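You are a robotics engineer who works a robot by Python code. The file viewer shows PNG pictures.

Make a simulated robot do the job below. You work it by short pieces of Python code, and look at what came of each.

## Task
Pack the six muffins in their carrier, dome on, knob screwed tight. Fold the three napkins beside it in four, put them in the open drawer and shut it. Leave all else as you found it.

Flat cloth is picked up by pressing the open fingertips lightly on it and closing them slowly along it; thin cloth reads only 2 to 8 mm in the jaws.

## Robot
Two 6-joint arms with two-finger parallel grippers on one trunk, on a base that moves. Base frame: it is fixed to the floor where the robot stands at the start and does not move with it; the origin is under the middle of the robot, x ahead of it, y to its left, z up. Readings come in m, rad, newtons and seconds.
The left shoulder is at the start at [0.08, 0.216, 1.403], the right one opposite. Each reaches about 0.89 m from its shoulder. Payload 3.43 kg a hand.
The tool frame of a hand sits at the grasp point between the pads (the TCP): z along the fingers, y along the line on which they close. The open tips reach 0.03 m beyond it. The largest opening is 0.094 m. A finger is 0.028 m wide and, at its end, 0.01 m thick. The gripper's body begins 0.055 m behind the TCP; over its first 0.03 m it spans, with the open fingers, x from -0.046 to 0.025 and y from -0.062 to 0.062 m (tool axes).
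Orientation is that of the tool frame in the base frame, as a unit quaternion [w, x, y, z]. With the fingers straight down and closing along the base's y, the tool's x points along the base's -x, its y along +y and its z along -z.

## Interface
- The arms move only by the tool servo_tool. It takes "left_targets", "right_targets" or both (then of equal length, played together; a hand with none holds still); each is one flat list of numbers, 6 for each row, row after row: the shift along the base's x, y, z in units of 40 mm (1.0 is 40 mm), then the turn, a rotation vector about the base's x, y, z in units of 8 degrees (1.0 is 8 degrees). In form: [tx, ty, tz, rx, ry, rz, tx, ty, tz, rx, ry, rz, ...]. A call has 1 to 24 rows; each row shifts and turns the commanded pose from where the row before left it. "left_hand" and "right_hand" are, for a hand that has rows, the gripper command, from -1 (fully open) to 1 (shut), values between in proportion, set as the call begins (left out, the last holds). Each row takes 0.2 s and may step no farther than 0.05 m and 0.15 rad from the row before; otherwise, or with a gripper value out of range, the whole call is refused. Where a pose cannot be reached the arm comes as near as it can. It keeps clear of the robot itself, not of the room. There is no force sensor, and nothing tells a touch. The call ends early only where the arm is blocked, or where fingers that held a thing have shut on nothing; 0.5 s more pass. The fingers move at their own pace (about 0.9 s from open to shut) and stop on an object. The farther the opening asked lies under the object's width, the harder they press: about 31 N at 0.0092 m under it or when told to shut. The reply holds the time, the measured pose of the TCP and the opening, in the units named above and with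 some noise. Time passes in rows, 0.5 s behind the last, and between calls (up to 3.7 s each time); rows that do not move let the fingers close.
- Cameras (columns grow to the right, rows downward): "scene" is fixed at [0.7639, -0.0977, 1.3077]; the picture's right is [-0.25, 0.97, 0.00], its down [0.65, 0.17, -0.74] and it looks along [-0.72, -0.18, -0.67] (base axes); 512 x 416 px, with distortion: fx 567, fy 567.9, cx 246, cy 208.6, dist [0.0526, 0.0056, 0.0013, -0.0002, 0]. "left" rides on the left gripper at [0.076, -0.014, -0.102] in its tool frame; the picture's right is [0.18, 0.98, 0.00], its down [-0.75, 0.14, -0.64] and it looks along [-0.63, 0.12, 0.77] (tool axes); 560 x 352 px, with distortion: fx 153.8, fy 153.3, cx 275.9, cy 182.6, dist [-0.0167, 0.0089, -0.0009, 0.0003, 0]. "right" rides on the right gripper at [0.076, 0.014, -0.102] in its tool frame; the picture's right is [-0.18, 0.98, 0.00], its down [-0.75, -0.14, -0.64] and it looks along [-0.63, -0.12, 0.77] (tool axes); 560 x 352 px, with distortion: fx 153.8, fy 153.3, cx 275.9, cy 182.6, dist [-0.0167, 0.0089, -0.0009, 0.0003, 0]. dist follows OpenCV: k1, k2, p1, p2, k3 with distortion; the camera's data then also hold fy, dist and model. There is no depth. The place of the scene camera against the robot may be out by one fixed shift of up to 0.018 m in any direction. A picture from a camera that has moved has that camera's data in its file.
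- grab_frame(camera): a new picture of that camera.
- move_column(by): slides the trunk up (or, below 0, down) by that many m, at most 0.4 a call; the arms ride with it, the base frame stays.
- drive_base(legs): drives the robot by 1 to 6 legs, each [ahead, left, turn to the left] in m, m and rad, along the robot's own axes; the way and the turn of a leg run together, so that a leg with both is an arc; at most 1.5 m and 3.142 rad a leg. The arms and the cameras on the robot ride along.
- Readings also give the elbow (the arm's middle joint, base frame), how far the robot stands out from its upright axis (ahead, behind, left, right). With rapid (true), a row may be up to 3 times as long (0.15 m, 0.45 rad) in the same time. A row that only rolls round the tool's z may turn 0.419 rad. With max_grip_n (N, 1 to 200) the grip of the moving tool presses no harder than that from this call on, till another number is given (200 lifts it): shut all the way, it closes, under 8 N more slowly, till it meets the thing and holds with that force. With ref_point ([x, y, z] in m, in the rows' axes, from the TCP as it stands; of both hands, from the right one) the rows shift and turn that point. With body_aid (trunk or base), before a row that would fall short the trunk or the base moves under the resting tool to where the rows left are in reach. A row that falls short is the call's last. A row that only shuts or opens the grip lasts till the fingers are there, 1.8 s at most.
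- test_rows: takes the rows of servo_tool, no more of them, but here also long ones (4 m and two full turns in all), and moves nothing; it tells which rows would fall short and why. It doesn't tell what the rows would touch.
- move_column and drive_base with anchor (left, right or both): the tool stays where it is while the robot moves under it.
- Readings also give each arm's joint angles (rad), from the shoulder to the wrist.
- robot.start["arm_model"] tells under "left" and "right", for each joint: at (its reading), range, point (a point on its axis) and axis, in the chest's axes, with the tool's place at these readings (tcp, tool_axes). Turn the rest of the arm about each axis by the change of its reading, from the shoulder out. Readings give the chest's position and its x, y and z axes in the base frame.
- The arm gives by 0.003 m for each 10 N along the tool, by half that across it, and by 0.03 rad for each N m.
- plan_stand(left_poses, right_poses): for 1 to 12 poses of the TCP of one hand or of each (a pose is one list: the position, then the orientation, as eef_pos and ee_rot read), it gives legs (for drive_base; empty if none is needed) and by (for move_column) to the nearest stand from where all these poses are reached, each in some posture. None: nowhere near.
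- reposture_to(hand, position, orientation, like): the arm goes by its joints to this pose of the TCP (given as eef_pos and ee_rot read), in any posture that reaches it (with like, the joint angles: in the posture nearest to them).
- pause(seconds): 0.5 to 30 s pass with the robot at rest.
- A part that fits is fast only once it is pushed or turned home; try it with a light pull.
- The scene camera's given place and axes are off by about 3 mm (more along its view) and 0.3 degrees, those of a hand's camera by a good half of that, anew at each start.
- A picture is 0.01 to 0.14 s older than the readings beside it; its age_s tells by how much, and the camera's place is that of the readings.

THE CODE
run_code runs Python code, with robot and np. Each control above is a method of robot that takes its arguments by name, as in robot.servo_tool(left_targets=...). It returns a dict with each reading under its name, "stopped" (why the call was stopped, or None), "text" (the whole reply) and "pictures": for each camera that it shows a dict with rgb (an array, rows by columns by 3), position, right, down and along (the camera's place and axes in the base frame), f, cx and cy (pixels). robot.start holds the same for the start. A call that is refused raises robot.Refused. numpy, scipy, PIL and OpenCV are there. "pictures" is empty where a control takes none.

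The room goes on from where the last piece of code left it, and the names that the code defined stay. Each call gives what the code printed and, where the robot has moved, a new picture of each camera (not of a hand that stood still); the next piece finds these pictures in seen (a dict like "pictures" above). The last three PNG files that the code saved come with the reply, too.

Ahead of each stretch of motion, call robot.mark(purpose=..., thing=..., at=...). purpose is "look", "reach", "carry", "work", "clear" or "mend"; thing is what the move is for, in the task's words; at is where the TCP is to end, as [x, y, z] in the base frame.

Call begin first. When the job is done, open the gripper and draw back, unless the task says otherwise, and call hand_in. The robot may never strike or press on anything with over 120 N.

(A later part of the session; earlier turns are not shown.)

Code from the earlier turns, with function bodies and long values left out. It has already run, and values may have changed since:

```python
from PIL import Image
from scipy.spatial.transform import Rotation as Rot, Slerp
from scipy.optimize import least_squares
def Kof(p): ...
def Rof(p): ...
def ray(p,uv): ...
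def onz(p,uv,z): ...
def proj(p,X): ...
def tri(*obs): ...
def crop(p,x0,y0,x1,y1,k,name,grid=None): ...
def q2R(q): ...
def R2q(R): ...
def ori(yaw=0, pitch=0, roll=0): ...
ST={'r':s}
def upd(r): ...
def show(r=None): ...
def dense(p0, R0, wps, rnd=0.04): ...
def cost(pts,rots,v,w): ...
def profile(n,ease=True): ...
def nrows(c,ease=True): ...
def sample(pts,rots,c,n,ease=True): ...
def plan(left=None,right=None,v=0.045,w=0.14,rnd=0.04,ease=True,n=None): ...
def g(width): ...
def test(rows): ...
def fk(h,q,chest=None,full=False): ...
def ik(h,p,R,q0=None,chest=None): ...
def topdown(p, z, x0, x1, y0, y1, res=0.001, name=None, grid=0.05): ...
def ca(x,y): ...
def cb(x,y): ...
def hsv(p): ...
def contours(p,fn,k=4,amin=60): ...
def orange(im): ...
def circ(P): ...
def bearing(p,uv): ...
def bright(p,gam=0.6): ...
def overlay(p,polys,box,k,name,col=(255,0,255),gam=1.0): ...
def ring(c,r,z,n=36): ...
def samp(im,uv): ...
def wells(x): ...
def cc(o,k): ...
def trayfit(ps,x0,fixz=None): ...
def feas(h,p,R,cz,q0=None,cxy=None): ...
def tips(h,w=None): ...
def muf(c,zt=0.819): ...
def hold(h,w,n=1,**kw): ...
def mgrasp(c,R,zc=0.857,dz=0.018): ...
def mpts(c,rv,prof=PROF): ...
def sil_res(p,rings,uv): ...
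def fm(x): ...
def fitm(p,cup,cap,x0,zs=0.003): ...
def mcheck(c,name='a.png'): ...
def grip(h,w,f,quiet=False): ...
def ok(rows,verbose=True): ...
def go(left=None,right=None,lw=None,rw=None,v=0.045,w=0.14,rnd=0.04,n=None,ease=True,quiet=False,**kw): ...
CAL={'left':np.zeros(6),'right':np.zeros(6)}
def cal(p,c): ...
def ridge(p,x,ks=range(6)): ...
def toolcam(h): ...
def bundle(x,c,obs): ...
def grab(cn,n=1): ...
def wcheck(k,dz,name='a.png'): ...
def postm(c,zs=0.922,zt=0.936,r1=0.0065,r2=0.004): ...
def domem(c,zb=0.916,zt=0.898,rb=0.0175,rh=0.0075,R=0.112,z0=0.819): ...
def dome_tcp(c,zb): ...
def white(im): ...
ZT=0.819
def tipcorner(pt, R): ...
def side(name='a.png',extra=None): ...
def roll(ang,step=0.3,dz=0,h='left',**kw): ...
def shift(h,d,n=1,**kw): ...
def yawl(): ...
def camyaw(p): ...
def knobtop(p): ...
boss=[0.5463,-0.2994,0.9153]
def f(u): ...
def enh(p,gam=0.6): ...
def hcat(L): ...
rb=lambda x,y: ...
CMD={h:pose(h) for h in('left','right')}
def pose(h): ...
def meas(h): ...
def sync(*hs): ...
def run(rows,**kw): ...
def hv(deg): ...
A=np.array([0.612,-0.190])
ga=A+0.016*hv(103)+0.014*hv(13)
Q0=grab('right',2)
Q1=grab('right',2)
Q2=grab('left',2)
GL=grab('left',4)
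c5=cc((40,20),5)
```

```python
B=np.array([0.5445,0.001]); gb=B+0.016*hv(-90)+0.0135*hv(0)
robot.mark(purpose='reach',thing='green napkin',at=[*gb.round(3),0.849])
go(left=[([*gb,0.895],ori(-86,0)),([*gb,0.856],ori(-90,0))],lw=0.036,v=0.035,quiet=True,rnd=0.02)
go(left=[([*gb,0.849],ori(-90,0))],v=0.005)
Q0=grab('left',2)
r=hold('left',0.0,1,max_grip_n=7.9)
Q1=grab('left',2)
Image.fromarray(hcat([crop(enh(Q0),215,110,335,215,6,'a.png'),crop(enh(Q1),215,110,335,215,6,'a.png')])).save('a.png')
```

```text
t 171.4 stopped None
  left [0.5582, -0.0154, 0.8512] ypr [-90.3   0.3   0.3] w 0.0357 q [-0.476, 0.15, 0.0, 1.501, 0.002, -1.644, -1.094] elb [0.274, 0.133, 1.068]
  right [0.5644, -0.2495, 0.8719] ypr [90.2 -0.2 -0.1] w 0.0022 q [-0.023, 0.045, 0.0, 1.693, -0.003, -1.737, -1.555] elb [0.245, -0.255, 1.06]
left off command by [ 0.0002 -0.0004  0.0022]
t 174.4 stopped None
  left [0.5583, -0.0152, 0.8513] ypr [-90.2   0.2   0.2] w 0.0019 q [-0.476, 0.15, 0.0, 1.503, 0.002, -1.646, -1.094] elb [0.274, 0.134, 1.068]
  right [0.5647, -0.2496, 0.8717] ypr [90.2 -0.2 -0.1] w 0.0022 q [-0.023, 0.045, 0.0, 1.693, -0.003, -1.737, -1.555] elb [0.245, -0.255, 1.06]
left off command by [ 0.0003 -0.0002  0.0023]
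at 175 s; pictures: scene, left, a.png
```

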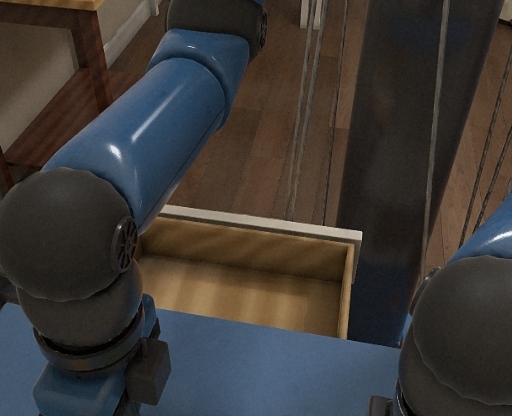

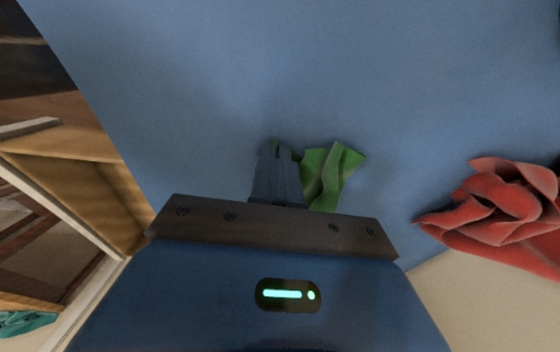

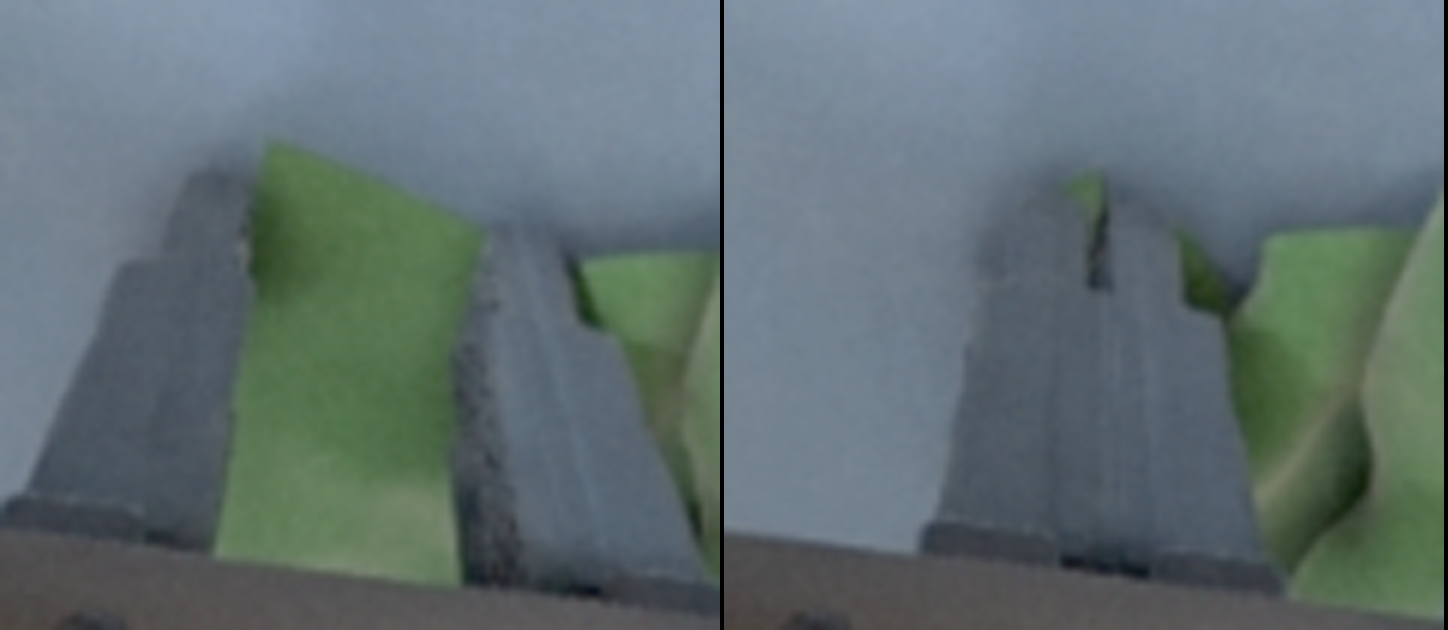

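```python
def tilt(R,deg): return Rot.from_euler('y',-deg,degrees=True)*R
RL,RR=ori(-90,0),ori(90,0)
for cz in(1.42,1.46,1.50):
    for x,z,t in((0.46,1.10,30),(0.48,1.10,25),(0.48,1.10,35),(0.50,1.10,20),(0.50,1.10,30),(0.56,1.10,20),(0.56,1.10,30),(0.72,0.87,0),(0.72,0.87,15),(0.48,0.86,0),(0.48,0.92,0),(0.6,0.98,0)):
        a=feas('left',[x,0.052,z],tilt(RL,t),cz,[-0.4,0.1,0,1.8,0,-1.7,-1.1]);b=feas('right',[x,-0.182,z],tilt(RR,t),cz,[-0.1,0.1,0,1.8,0,-1.7,-1.5])
        print(cz,x,z,t,round(1000*a[0]),round(1000*b[0]),end=' | ')
    print()
```

```text
1.42 0.46 1.1 30 16 36 | 1.42 0.48 1.1 25 14 17 | 1.42 0.48 1.1 35 8 27 | 1.42 0.5 1.1 20 31 28 | 1.42 0.5 1.1 30 0 7 | 1.42 0.56 1.1 20 25 25 | 1.42 0.56 1.1 30 0 0 | 1.42 0.72 0.87 0 0 0 | 1.42 0.72 0.87 15 0 0 | 1.42 0.48 0.86 0 0 0 | 1.42 0.48 0.92 0 0 0 | 1.42 0.6 0.98 0 5 8 | 
1.46 0.46 1.1 30 0 10 | 1.46 0.48 1.1 25 0 0 | 1.46 0.48 1.1 35 0 1 | 1.46 0.5 1.1 20 4 1 | 1.46 0.5 1.1 30 0 0 | 1.46 0.56 1.1 20 0 0 | 1.46 0.56 1.1 30 0 0 | 1.46 0.72 0.87 0 0 0 | 1.46 0.72 0.87 15 0 0 | 1.46 0.48 0.86 0 0 0 | 1.46 0.48 0.92 0 0 0 | 1.46 0.6 0.98 0 0 0 | 
1.5 0.46 1.1 30 0 0 | 1.5 0.48 1.1 25 0 0 | 1.5 0.48 1.1 35 0 0 | 1.5 0.5 1.1 20 0 0 | 1.5 0.5 1.1 30 0 0 | 1.5 0.56 1.1 20 0 0 | 1.5 0.56 1.1 30 0 0 | 1.5 0.72 0.87 0 4 0 | 1.5 0.72 0.87 15 0 0 | 1.5 0.48 0.86 0 0 0 | 1.5 0.48 0.92 0 0 0 | 1.5 0.6 0.98 0 0 0 |
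at 175 s; pictures: none, as the robot has not moved
```

```python
def column(by,**kw):
    c0=ST['r']['chest position'][2]; r=upd(robot.move_column(by=by,**kw))
    for h in CMD:
        d=meas(h)[0]-CMD[h][0]-[0,0,by]
        if np.linalg.norm(d)<0.0012: CMD[h]=(CMD[h][0]+[0,0,by],CMD[h][1])
        else: sync(h)
    return r
def pair(xc,yc,z,t=0,sep=0.233,hd=3):
    e=np.array([*hv(hd+90),0])*sep/2; c=np.array([xc,yc,z])
    return (c+e,tilt(ori(hd-90),t)),(c-e,tilt(ori(hd+90),t))
def go2(wps,**kw): return go(left=[w[0] for w in wps],right=[w[1] for w in wps],**kw)
robot.mark(purpose='work',thing='green napkin',at=[0.48,0.05,1.10])
go(left=[(pose('left')[0]+[0,0,0.022],ori(-90,0))],lw=0.0,max_grip_n=200,quiet=True)
column(0.06); show()
go2([pair(0.57,-0.085,1.04,14),pair(0.555,-0.065,1.10,25),pair(0.485,-0.065,1.10,26)],v=0.035)
HL=grab('left',2);HR=grab('right',2);HS=grab('scene',2)
```

```text
t 176.5 stopped None
  left [0.5574, -0.0147, 0.9302] ypr [-90.2   0.1   0.1] w 0.0019 q [-0.476, 0.147, 0.0, 1.562, 0.002, -1.707, -1.093] elb [0.274, 0.134, 1.128]
  right [0.5647, -0.2499, 0.931] ypr [90.2 -0.2  0. ] w 0.0022 q [-0.023, 0.044, 0.0, 1.691, -0.003, -1.733, -1.557] elb [0.245, -0.255, 1.121]
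t 179.1 stopped None
  left [0.4792, 0.0521, 1.1004] ypr [-87.7   1.3  26.1] w 0.0019 q [-0.559, -0.222, 0.0, 2.452, -0.243, -1.829, -1.072] elb [0.157, 0.199, 1.12]
  right [0.4911, -0.1813, 1.0996] ypr [ 92.6  -1.2 -25.7] w 0.0022 q [-0.346, -0.246, 0.0, 2.47, -0.148, -1.796, -1.344] elb [0.143, -0.273, 1.121]
at 181 s; pictures: scene, right, left
```

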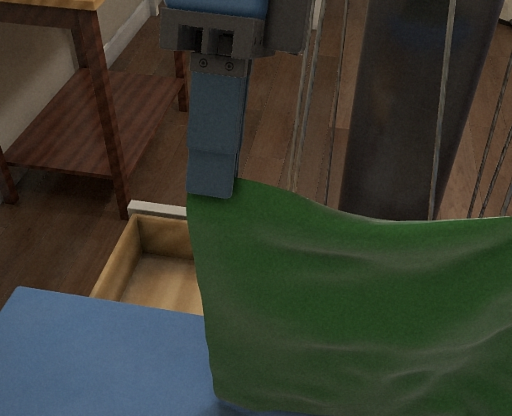

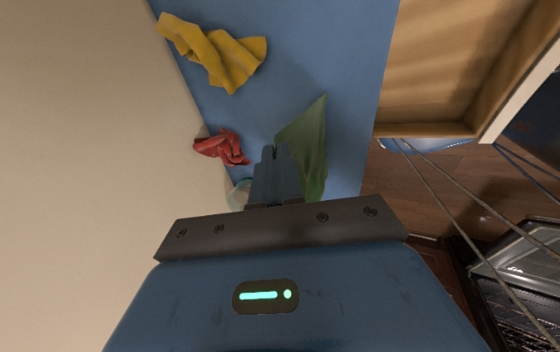

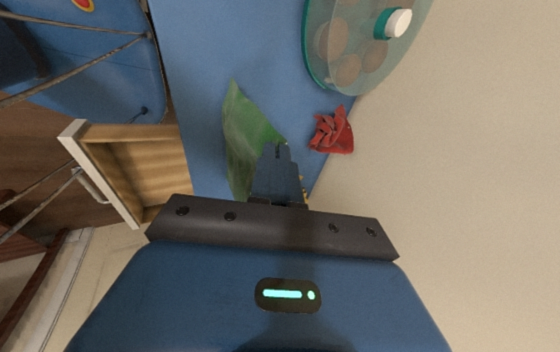

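```python
crop(enh(HS,0.7),150,130,350,416,3,'a.png',20)
p,R=meas('right')
print(proj(HS,p+R.apply([[0.014,-0.011,0.03],[-0.014,-0.011,0.03],[0.014,0.011,0.03],[-0.014,0.011,0.03]])))
E1=onz(HL,[(150,20),(165,90),(180,125),(196,190)],ZT+0.001); E2=onz(HR,[(399,10),(385,75),(372,138),(362,190)],ZT+0.001); print(E1,E2)
a=crop(enh(HL,0.7),40,40,330,230,3,'b.png',20);b=crop(enh(HR,0.7),250,60,540,230,3,'b.png',20); Image.fromarray(hcat([a,b])).save('b.png')
```

```text
[[193.9986 195.5278]
 [238.1766 202.3585]
 [202.7994 187.1047]
 [244.5636 193.4639]]
[[ 0.3945  0.1208  0.82  ]
 [ 0.3949  0.0331  0.82  ]
 [ 0.4092 -0.0305  0.82  ]
 [ 0.4225 -0.2251  0.82  ]] [[ 0.4189 -0.2813  0.82  ]
 [ 0.4147 -0.2063  0.82  ]
 [ 0.4088 -0.0918  0.82  ]
 [ 0.3991  0.0612  0.82  ]]
at 181 s; pictures: a.png, b.png
```

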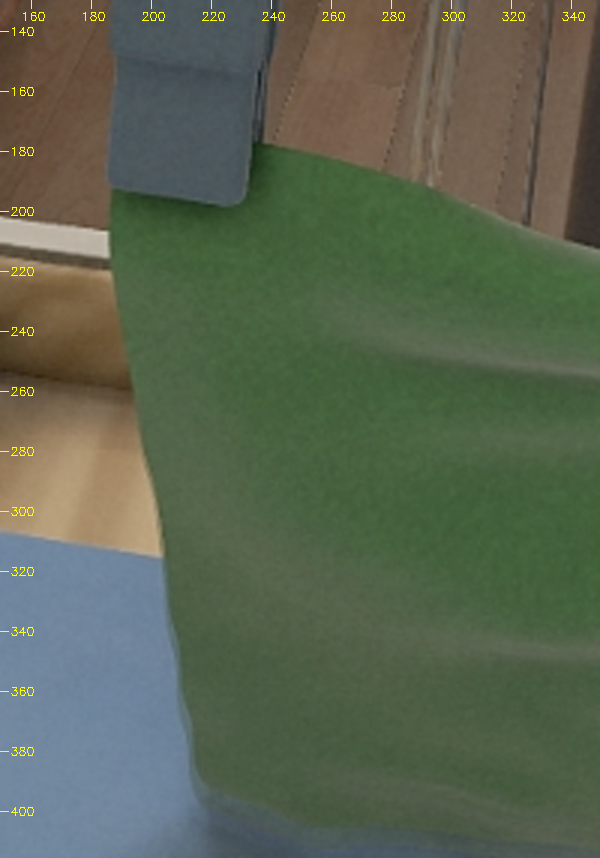

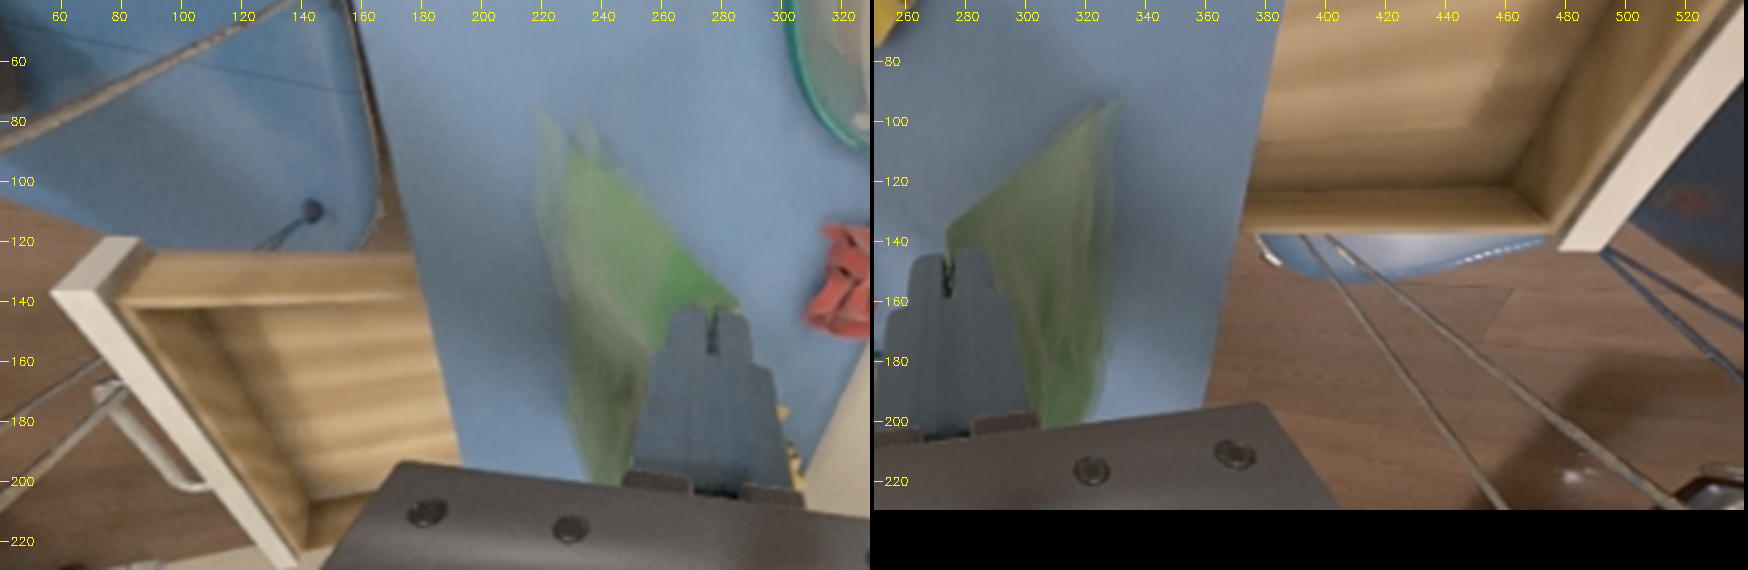

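```python
s3=cc((150,130),3); fp=p+R.apply([[0.014,-0.011,0.03],[-0.014,-0.011,0.03]])
edge0=np.array([0.3868,0.3222,ZT+0.001]); edge1=np.array([0.4268,-0.438,ZT+0.001])
def f(u):
    q=cal(HS,u); r=[(proj(q,boss)-(59.7,352.3))/0.7,(proj(q,edge1)-(18.5,286.5))/1.5,(proj(q,fp[0])-s3(107,188))/1.5,(proj(q,fp[1])-s3(245,208))/1.5]
    e=(edge1-edge0)/np.linalg.norm(edge1-edge0); n=np.array([-e[1],e[0],0])
    r.append((onz(q,[(215,317.3),(360,342),(511,368)],ZT+0.001)-edge0)@n/0.0012)
    return np.r_[np.concatenate(r),u/np.r_[[0.012]*3,[0.005]*3]]
o=least_squares(f,np.zeros(6),x_scale=0.001); print(o.x,o.fun.round(1)); CAL['scene']=o.x.copy()
HL=grab('left');HR=grab('right');HS=grab('scene')
def green(im):
    h=hsv(im); return (h[...,0]>35)&(h[...,0]<75)&(h[...,1]>45)
for nm,p_ in(('L',HL),('R',HR)):
    for c_ in contours(p_,green): print(nm,c_[c_[:,1].argmin()])
cl=[c_ for c_ in contours(HR,green)][0]; ur=cl[cl[:,1].argmin()]
print(onz(HR,ur,0.83),onz(HR,ur,0.84),tri((HR,ur),(HS,(217,396))))
crop(enh(HS,0.7),150,130,512,416,3,'a.png',20)
```

```text
[ 0.005   0.003   0.0052  0.0031 -0.0007 -0.0023] [ 0.8  0.6 -1.2 -1.   0.1 -0.2 -0.8  0.   0.2  0.3 -0.2  0.4  0.3  0.4  0.6 -0.1 -0.5]
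L [276.375 285.875]
L [228.875  78.875]
R [285.625 286.375]
R [326.125  94.125]
[0.776  1.3988 0.83  ] [0.7665 1.3524 0.84  ] (array([ 0.5541, -0.1131,  1.111 ]), [array([-49.9, -70.5]), array([  94.2, -178.4])])
at 182 s; pictures: a.png
```

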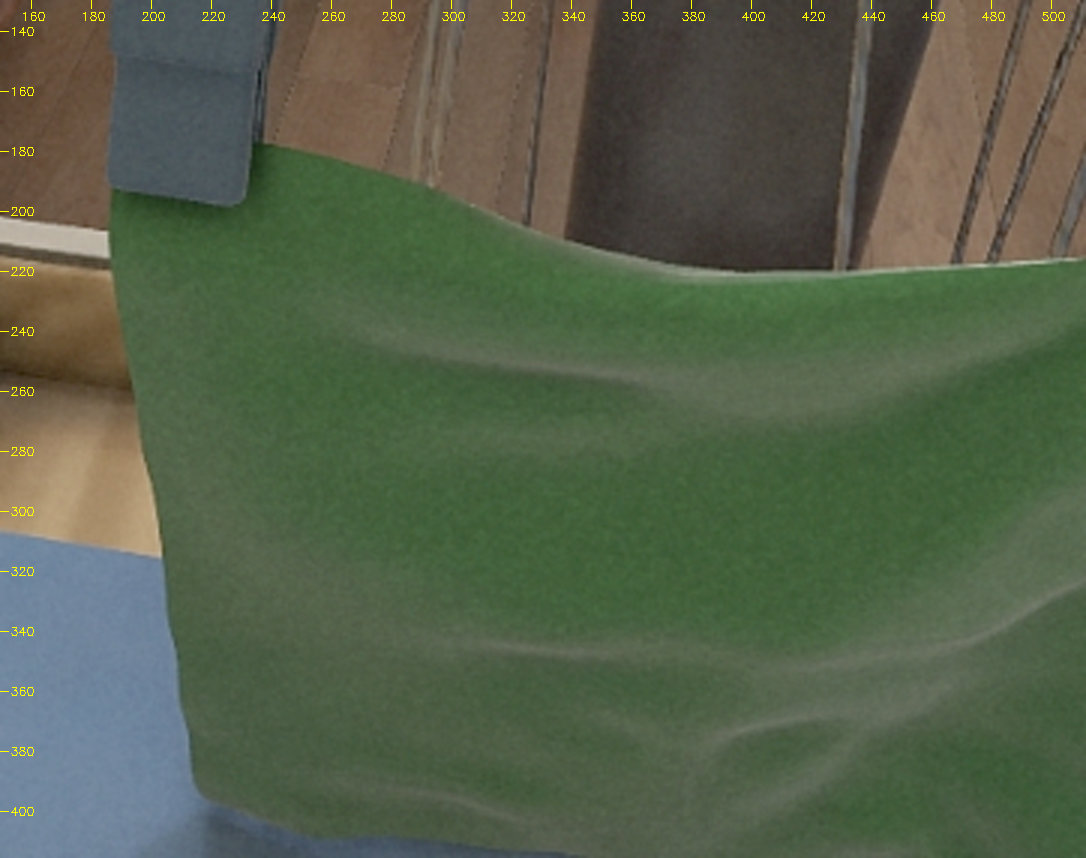

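```python
print(tri((HR,(326,94)),(HS,(217,396))))
robot.mark(purpose='work',thing='green napkin',at=[0.71,0.053,0.893])
go2([pair(0.53,-0.065,1.065,22,0.237),pair(0.715,-0.065,0.893,8,0.237)],v=0.03)
HL=grab('left',2);HR=grab('right',2);HS=grab('scene',2)
def tops(ps,z=0.822,box=(0.40,0.80,-0.26,0.14),res=0.0007,name='a.png',gam=0.75):
    Image.fromarray(hcat([topdown(enh(p,gam),z,*box,res) for p in ps])).save(name)
tops([HL,HR,HS])
```

```text
(array([ 0.5086, -0.1851,  0.8354]), [array([0.1, 0.2]), array([-0.5,  0.1])])
t 185.2 stopped None
  left [0.7086, 0.0537, 0.8928] ypr [-87.4   0.6   8.3] w 0.0019 q [-0.239, 0.442, 0.0, 1.011, -0.033, -1.311, -1.274] elb [0.377, 0.13, 1.17]
  right [0.7214, -0.1829, 0.8927] ypr [92.9 -0.6 -7.9] w 0.0022 q [-0.15, 0.468, 0.0, 0.969, -0.024, -1.302, -1.47] elb [0.387, -0.227, 1.175]
at 185 s; pictures: scene, right, left, a.png
```

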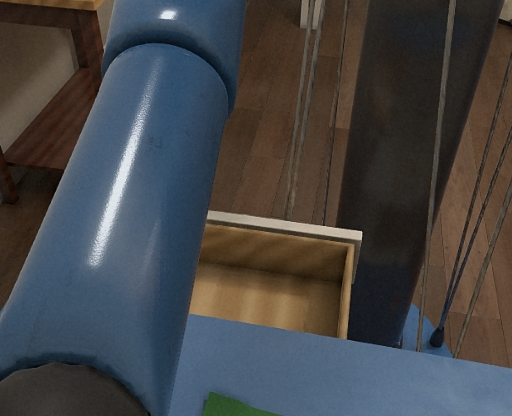

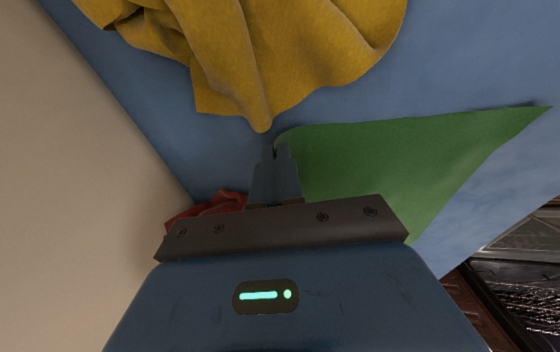

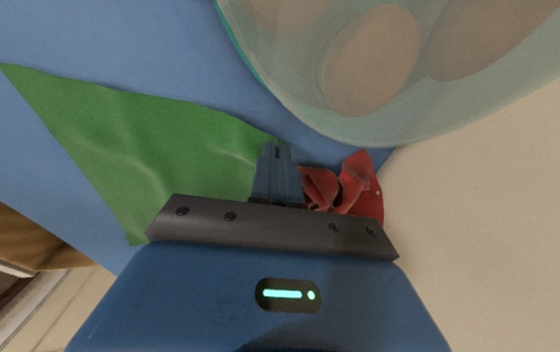

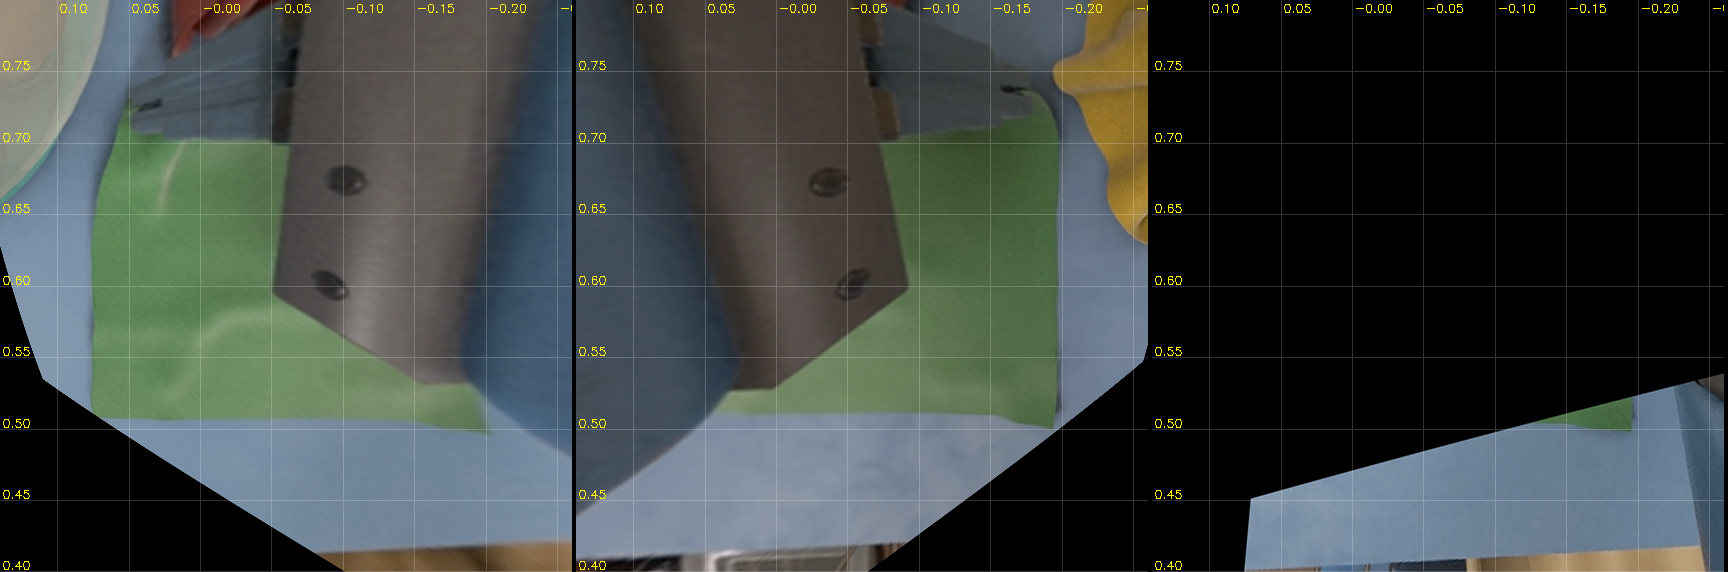

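```python
robot.mark(purpose='work',thing='green napkin',at=[0.54,0.059,0.866])
yc=-0.0605
go2([pair(0.69,-0.064,0.924,5,0.238,2),pair(0.635,-0.062,0.94,2,0.238,1),pair(0.58,yc,0.915,0,0.238,0),pair(0.545,yc,0.872,0,0.238,0)],v=0.025,rnd=0.03)
HL=grab('left',2);HR=grab('right',2);HS=grab('scene',2)
tops([HL,HR,HS],box=(0.44,0.72,-0.24,0.12),res=0.0006)
Image.fromarray(hcat([crop(enh(HL,0.7),200,60,440,230,4,'b.png'),crop(enh(HR,0.7),110,60,350,230,4,'b.png')])).save('b.png')
```

```text
t 187.7 stopped None
  left [0.5445, 0.059, 0.8716] ypr [-90.4  -0.2  -0. ] w 0.0019 q [-0.318, 0.042, 0.0, 1.506, -0.002, -1.548, -1.255] elb [0.244, 0.159, 1.121]
  right [0.5445, -0.1792, 0.8714] ypr [90.2 -0.2  0. ] w 0.0022 q [-0.222, 0.019, 0.0, 1.532, -0.003, -1.552, -1.356] elb [0.235, -0.246, 1.12]
at 188 s; pictures: scene, right, left, a.png, b.png
```

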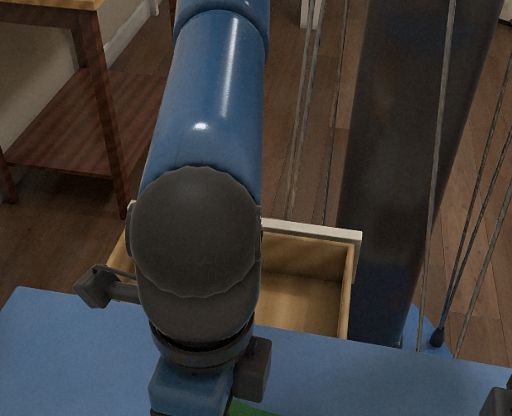

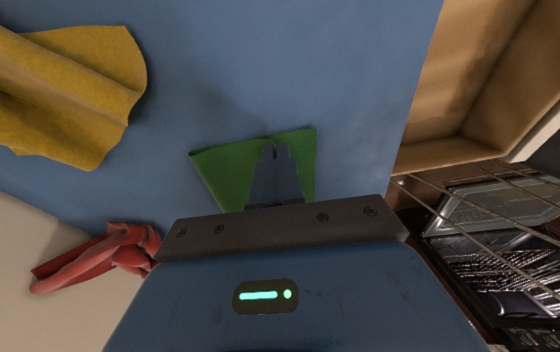

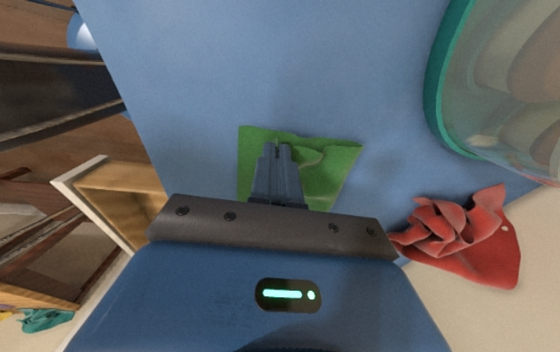

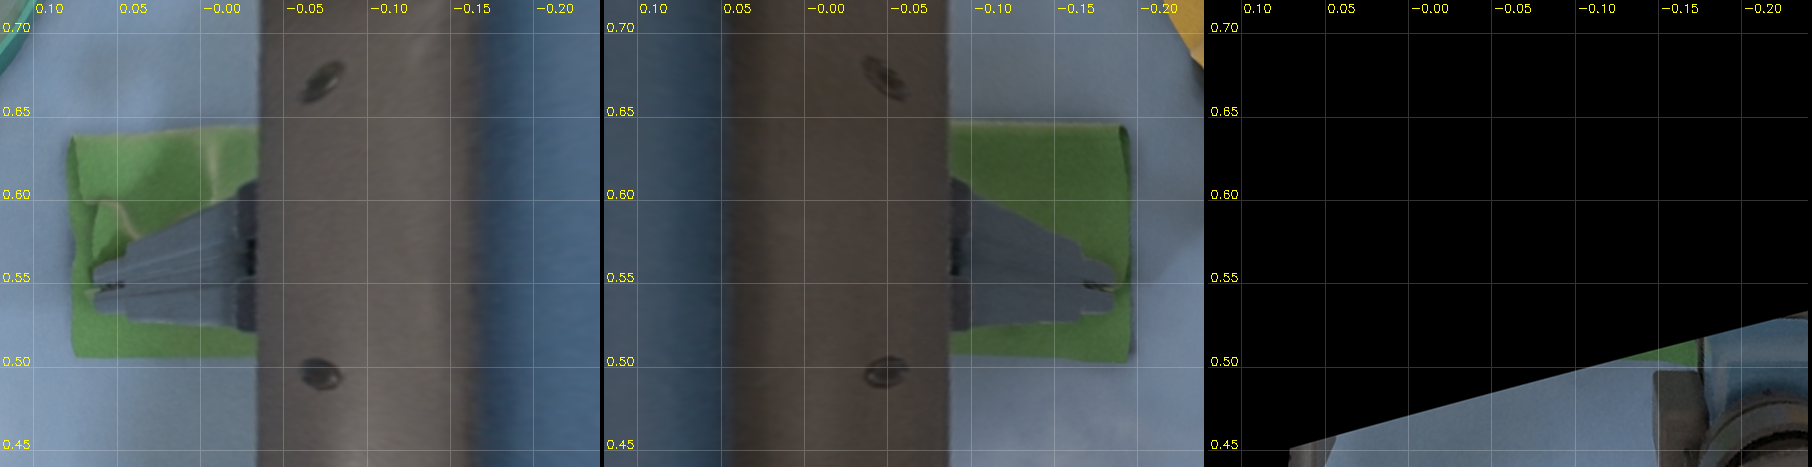

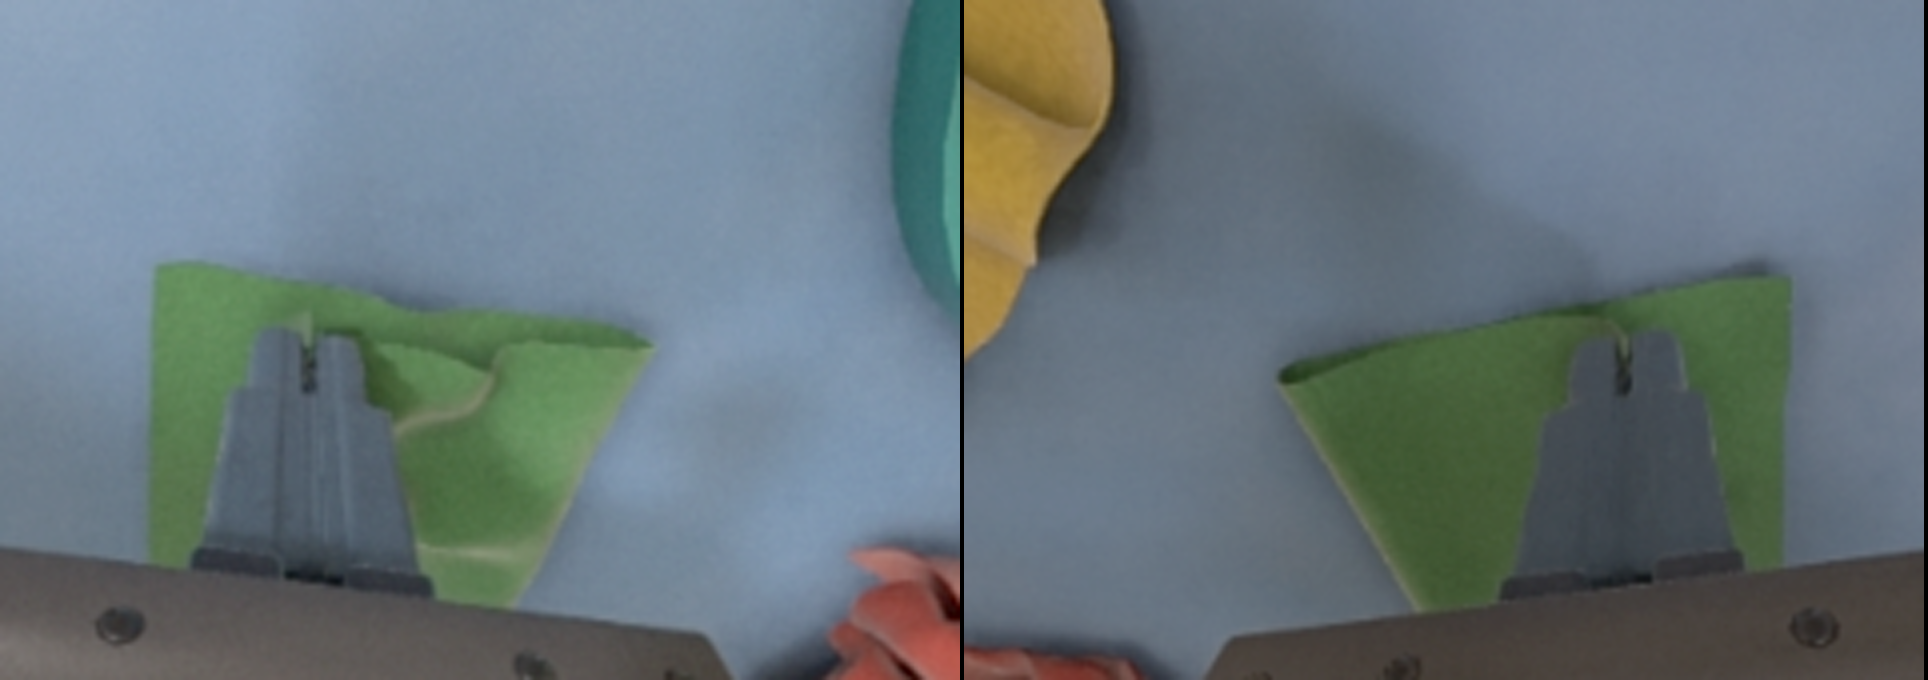

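```python
go(left=[([0.529,0.061,0.861],ori(-90,0))],right=[([0.529,-0.179,0.861],ori(90,0))],v=0.012,quiet=True)
H0=[grab('left',2),grab('right',2)]
run({'left':np.zeros((1,6)),'right':np.zeros((1,6))},lw=0.04,rw=0.04)
H1=[grab('left',2),grab('right',2)]
Image.fromarray(np.vstack([hcat([crop(enh(H[0],0.7),220,105,390,215,5,'b.png'),crop(enh(H[1],0.7),160,105,330,215,5,'b.png')]) for H in(H0,H1)])).save('b.png')
```

```text
t 189.6 stopped None
  left [0.529, 0.0613, 0.8609] ypr [-90.4  -0.2  -0. ] w 0.0397 q [-0.325, 0.003, 0.0, 1.517, -0.002, -1.52, -1.248] elb [0.23, 0.163, 1.119]
  right [0.5288, -0.1786, 0.8602] ypr [90.2 -0.2  0. ] w 0.04 q [-0.232, -0.019, 0.0, 1.539, -0.003, -1.522, -1.344] elb [0.222, -0.249, 1.118]
at 190 s; pictures: scene, right, left, b.png
```

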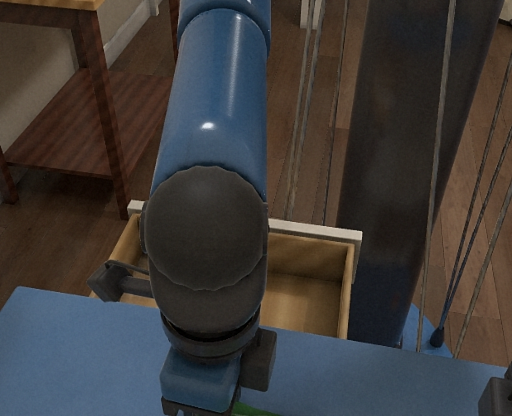

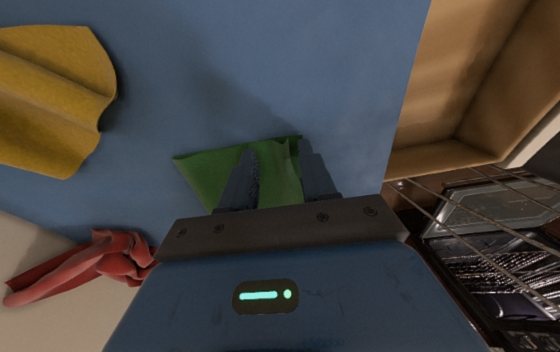

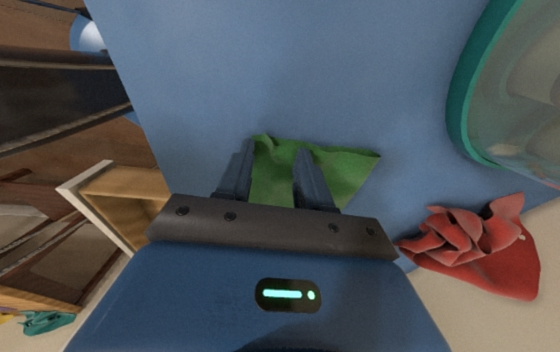

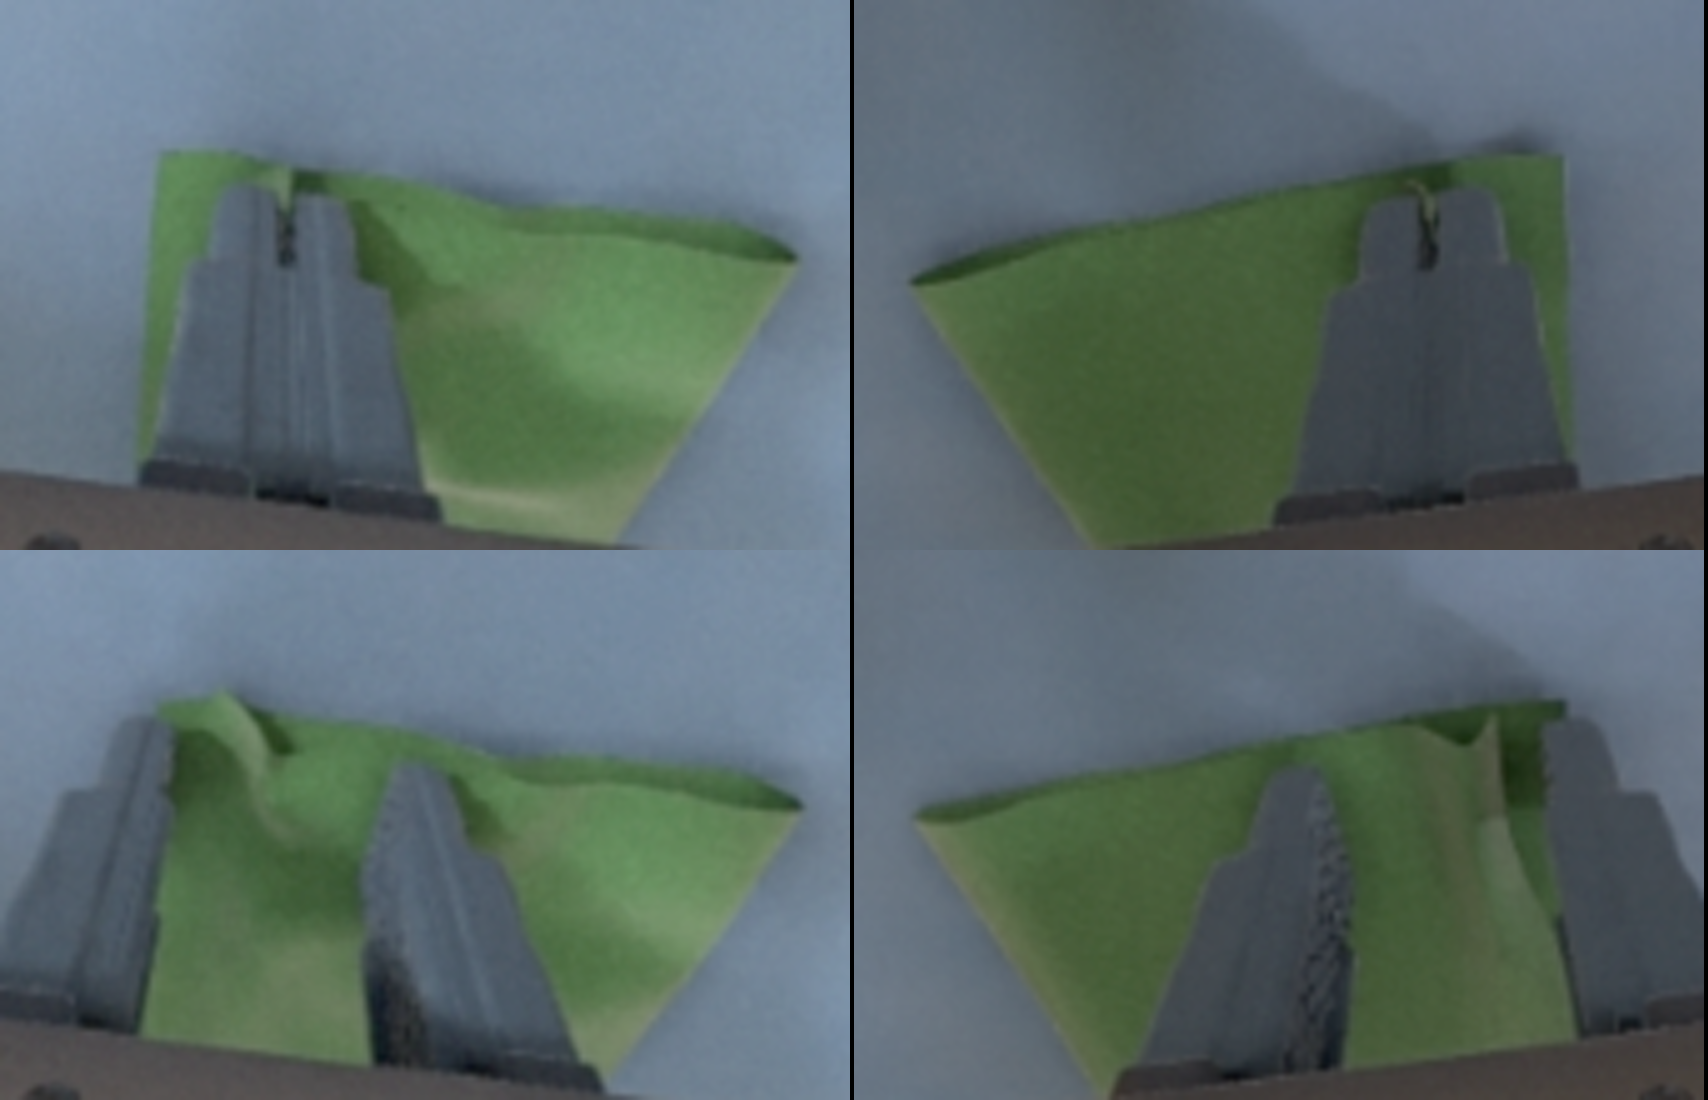

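```python
robot.mark(purpose='reach',thing='green napkin',at=[0.574,0.062,0.851])
go(left=[([0.529,0.061,0.895],ori(-78,0)),([0.574,0.062,0.905],ori(0,0))],right=[([0.529,-0.182,0.90],ori(80,0)),([0.574,-0.33,0.94],ori(0,0))],lw=0.036,rw=0.04,rnd=0.02)
HL=grab('left',3);HR=grab('right',3);HS=grab('scene',2)
tops([HL,HR,HS],box=(0.44,0.72,-0.24,0.12),res=0.0006)
Image.fromarray(hcat([crop(enh(HL,0.7),40,20,340,200,3,'b.png'),crop(enh(HR,0.7),300,0,560,180,3,'b.png')])).save('b.png')
```

```text
t 192.8 stopped None
  left [0.5736, 0.0623, 0.9055] ypr [-0.2  0.1  0.3] w 0.0357 q [-0.288, 0.11, 0.0, 1.532, -0.005, -1.641, 0.288] elb [0.267, 0.153, 1.125]
  right [0.5739, -0.3305, 0.9394] ypr [-0.1 -0.2  0.1] w 0.04 q [0.188, 0.093, 0.0, 1.658, 0.002, -1.754, -0.192] elb [0.261, -0.269, 1.124]
at 193 s; pictures: scene, right, left, a.png, b.png
```

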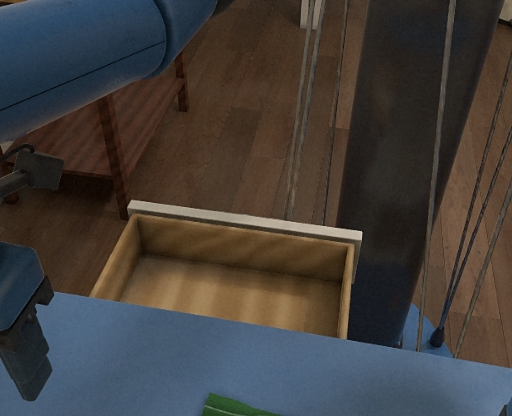

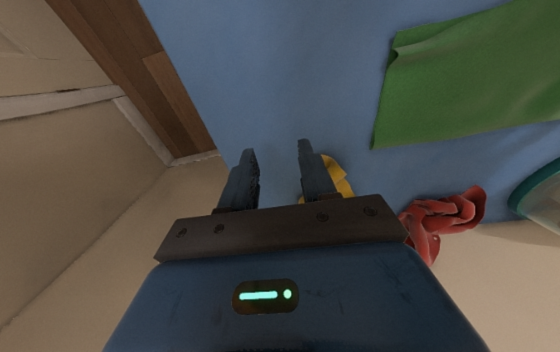

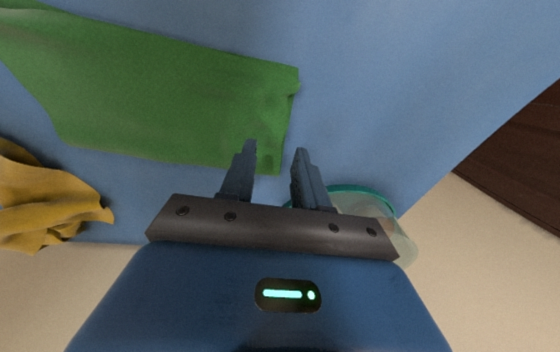

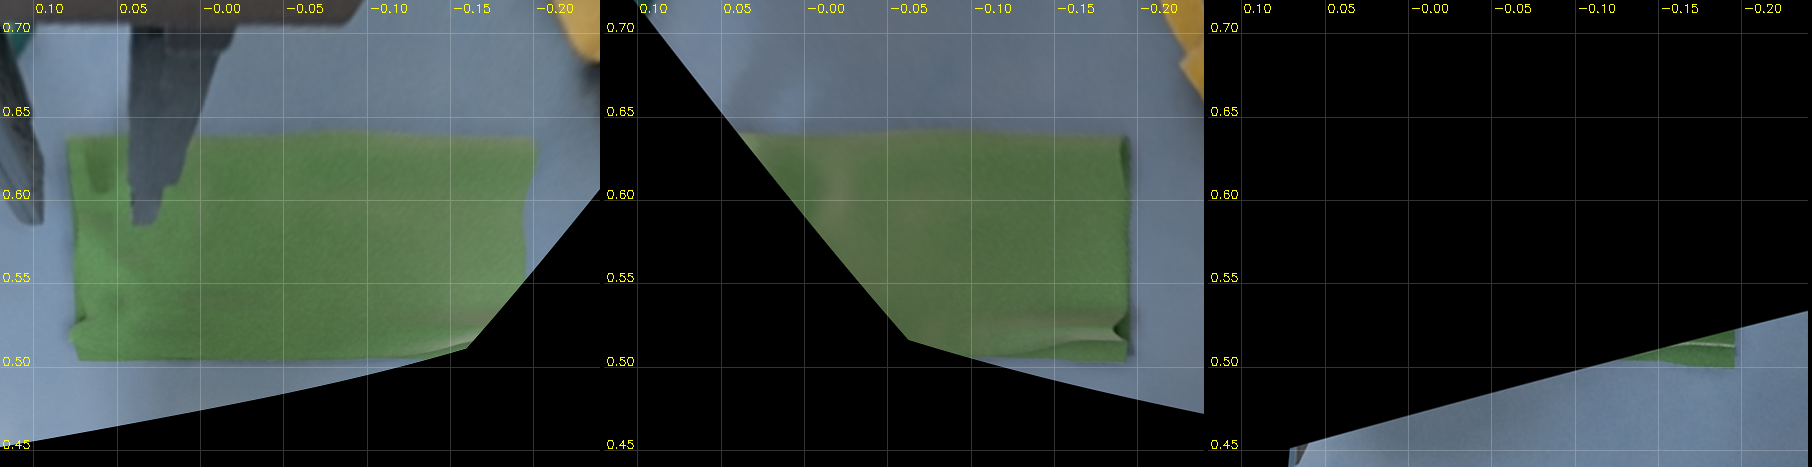

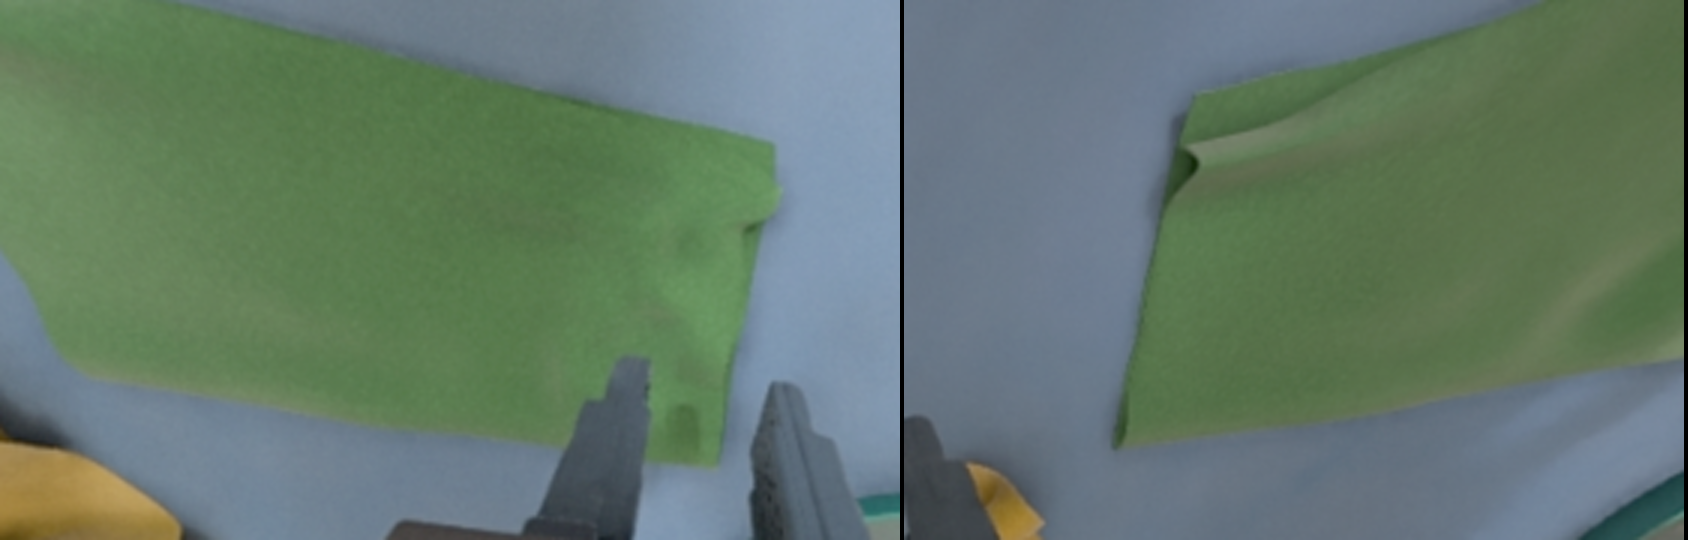

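```python
def pinch(h,xy,yaw,z=0.849,op=0.036,name='a.png',appr=True,f=7.9):
    R=ori(yaw,0)
    if appr: go(**{h:[([*xy,0.858],R)],h[0]+'w':op},v=0.03,quiet=True)
    r=go(**{h:[([*xy,z],R)]},v=0.005,quiet=True); zc=r[h+'_eef_pos'][2]
    Q0=grab(h,2)
    r=hold(h,0.0,1,max_grip_n=f,quiet=True); print('contact z',zc,'width',r[h+'_width'])
    Q1=grab(h,2)
    Image.fromarray(hcat([crop(enh(Q0),195,70,355,215,5,name),crop(enh(Q1),195,70,355,215,5,name)])).save(name)
    return r
pinch('left',[0.569,0.0635],0)
```

```text
left off command by [-0.0007  0.0001  0.0023]
left off command by [ 0.0005 -0.0003  0.0023]
contact z 0.8513 width 0.0112
at 197 s; pictures: scene, left, a.png
```

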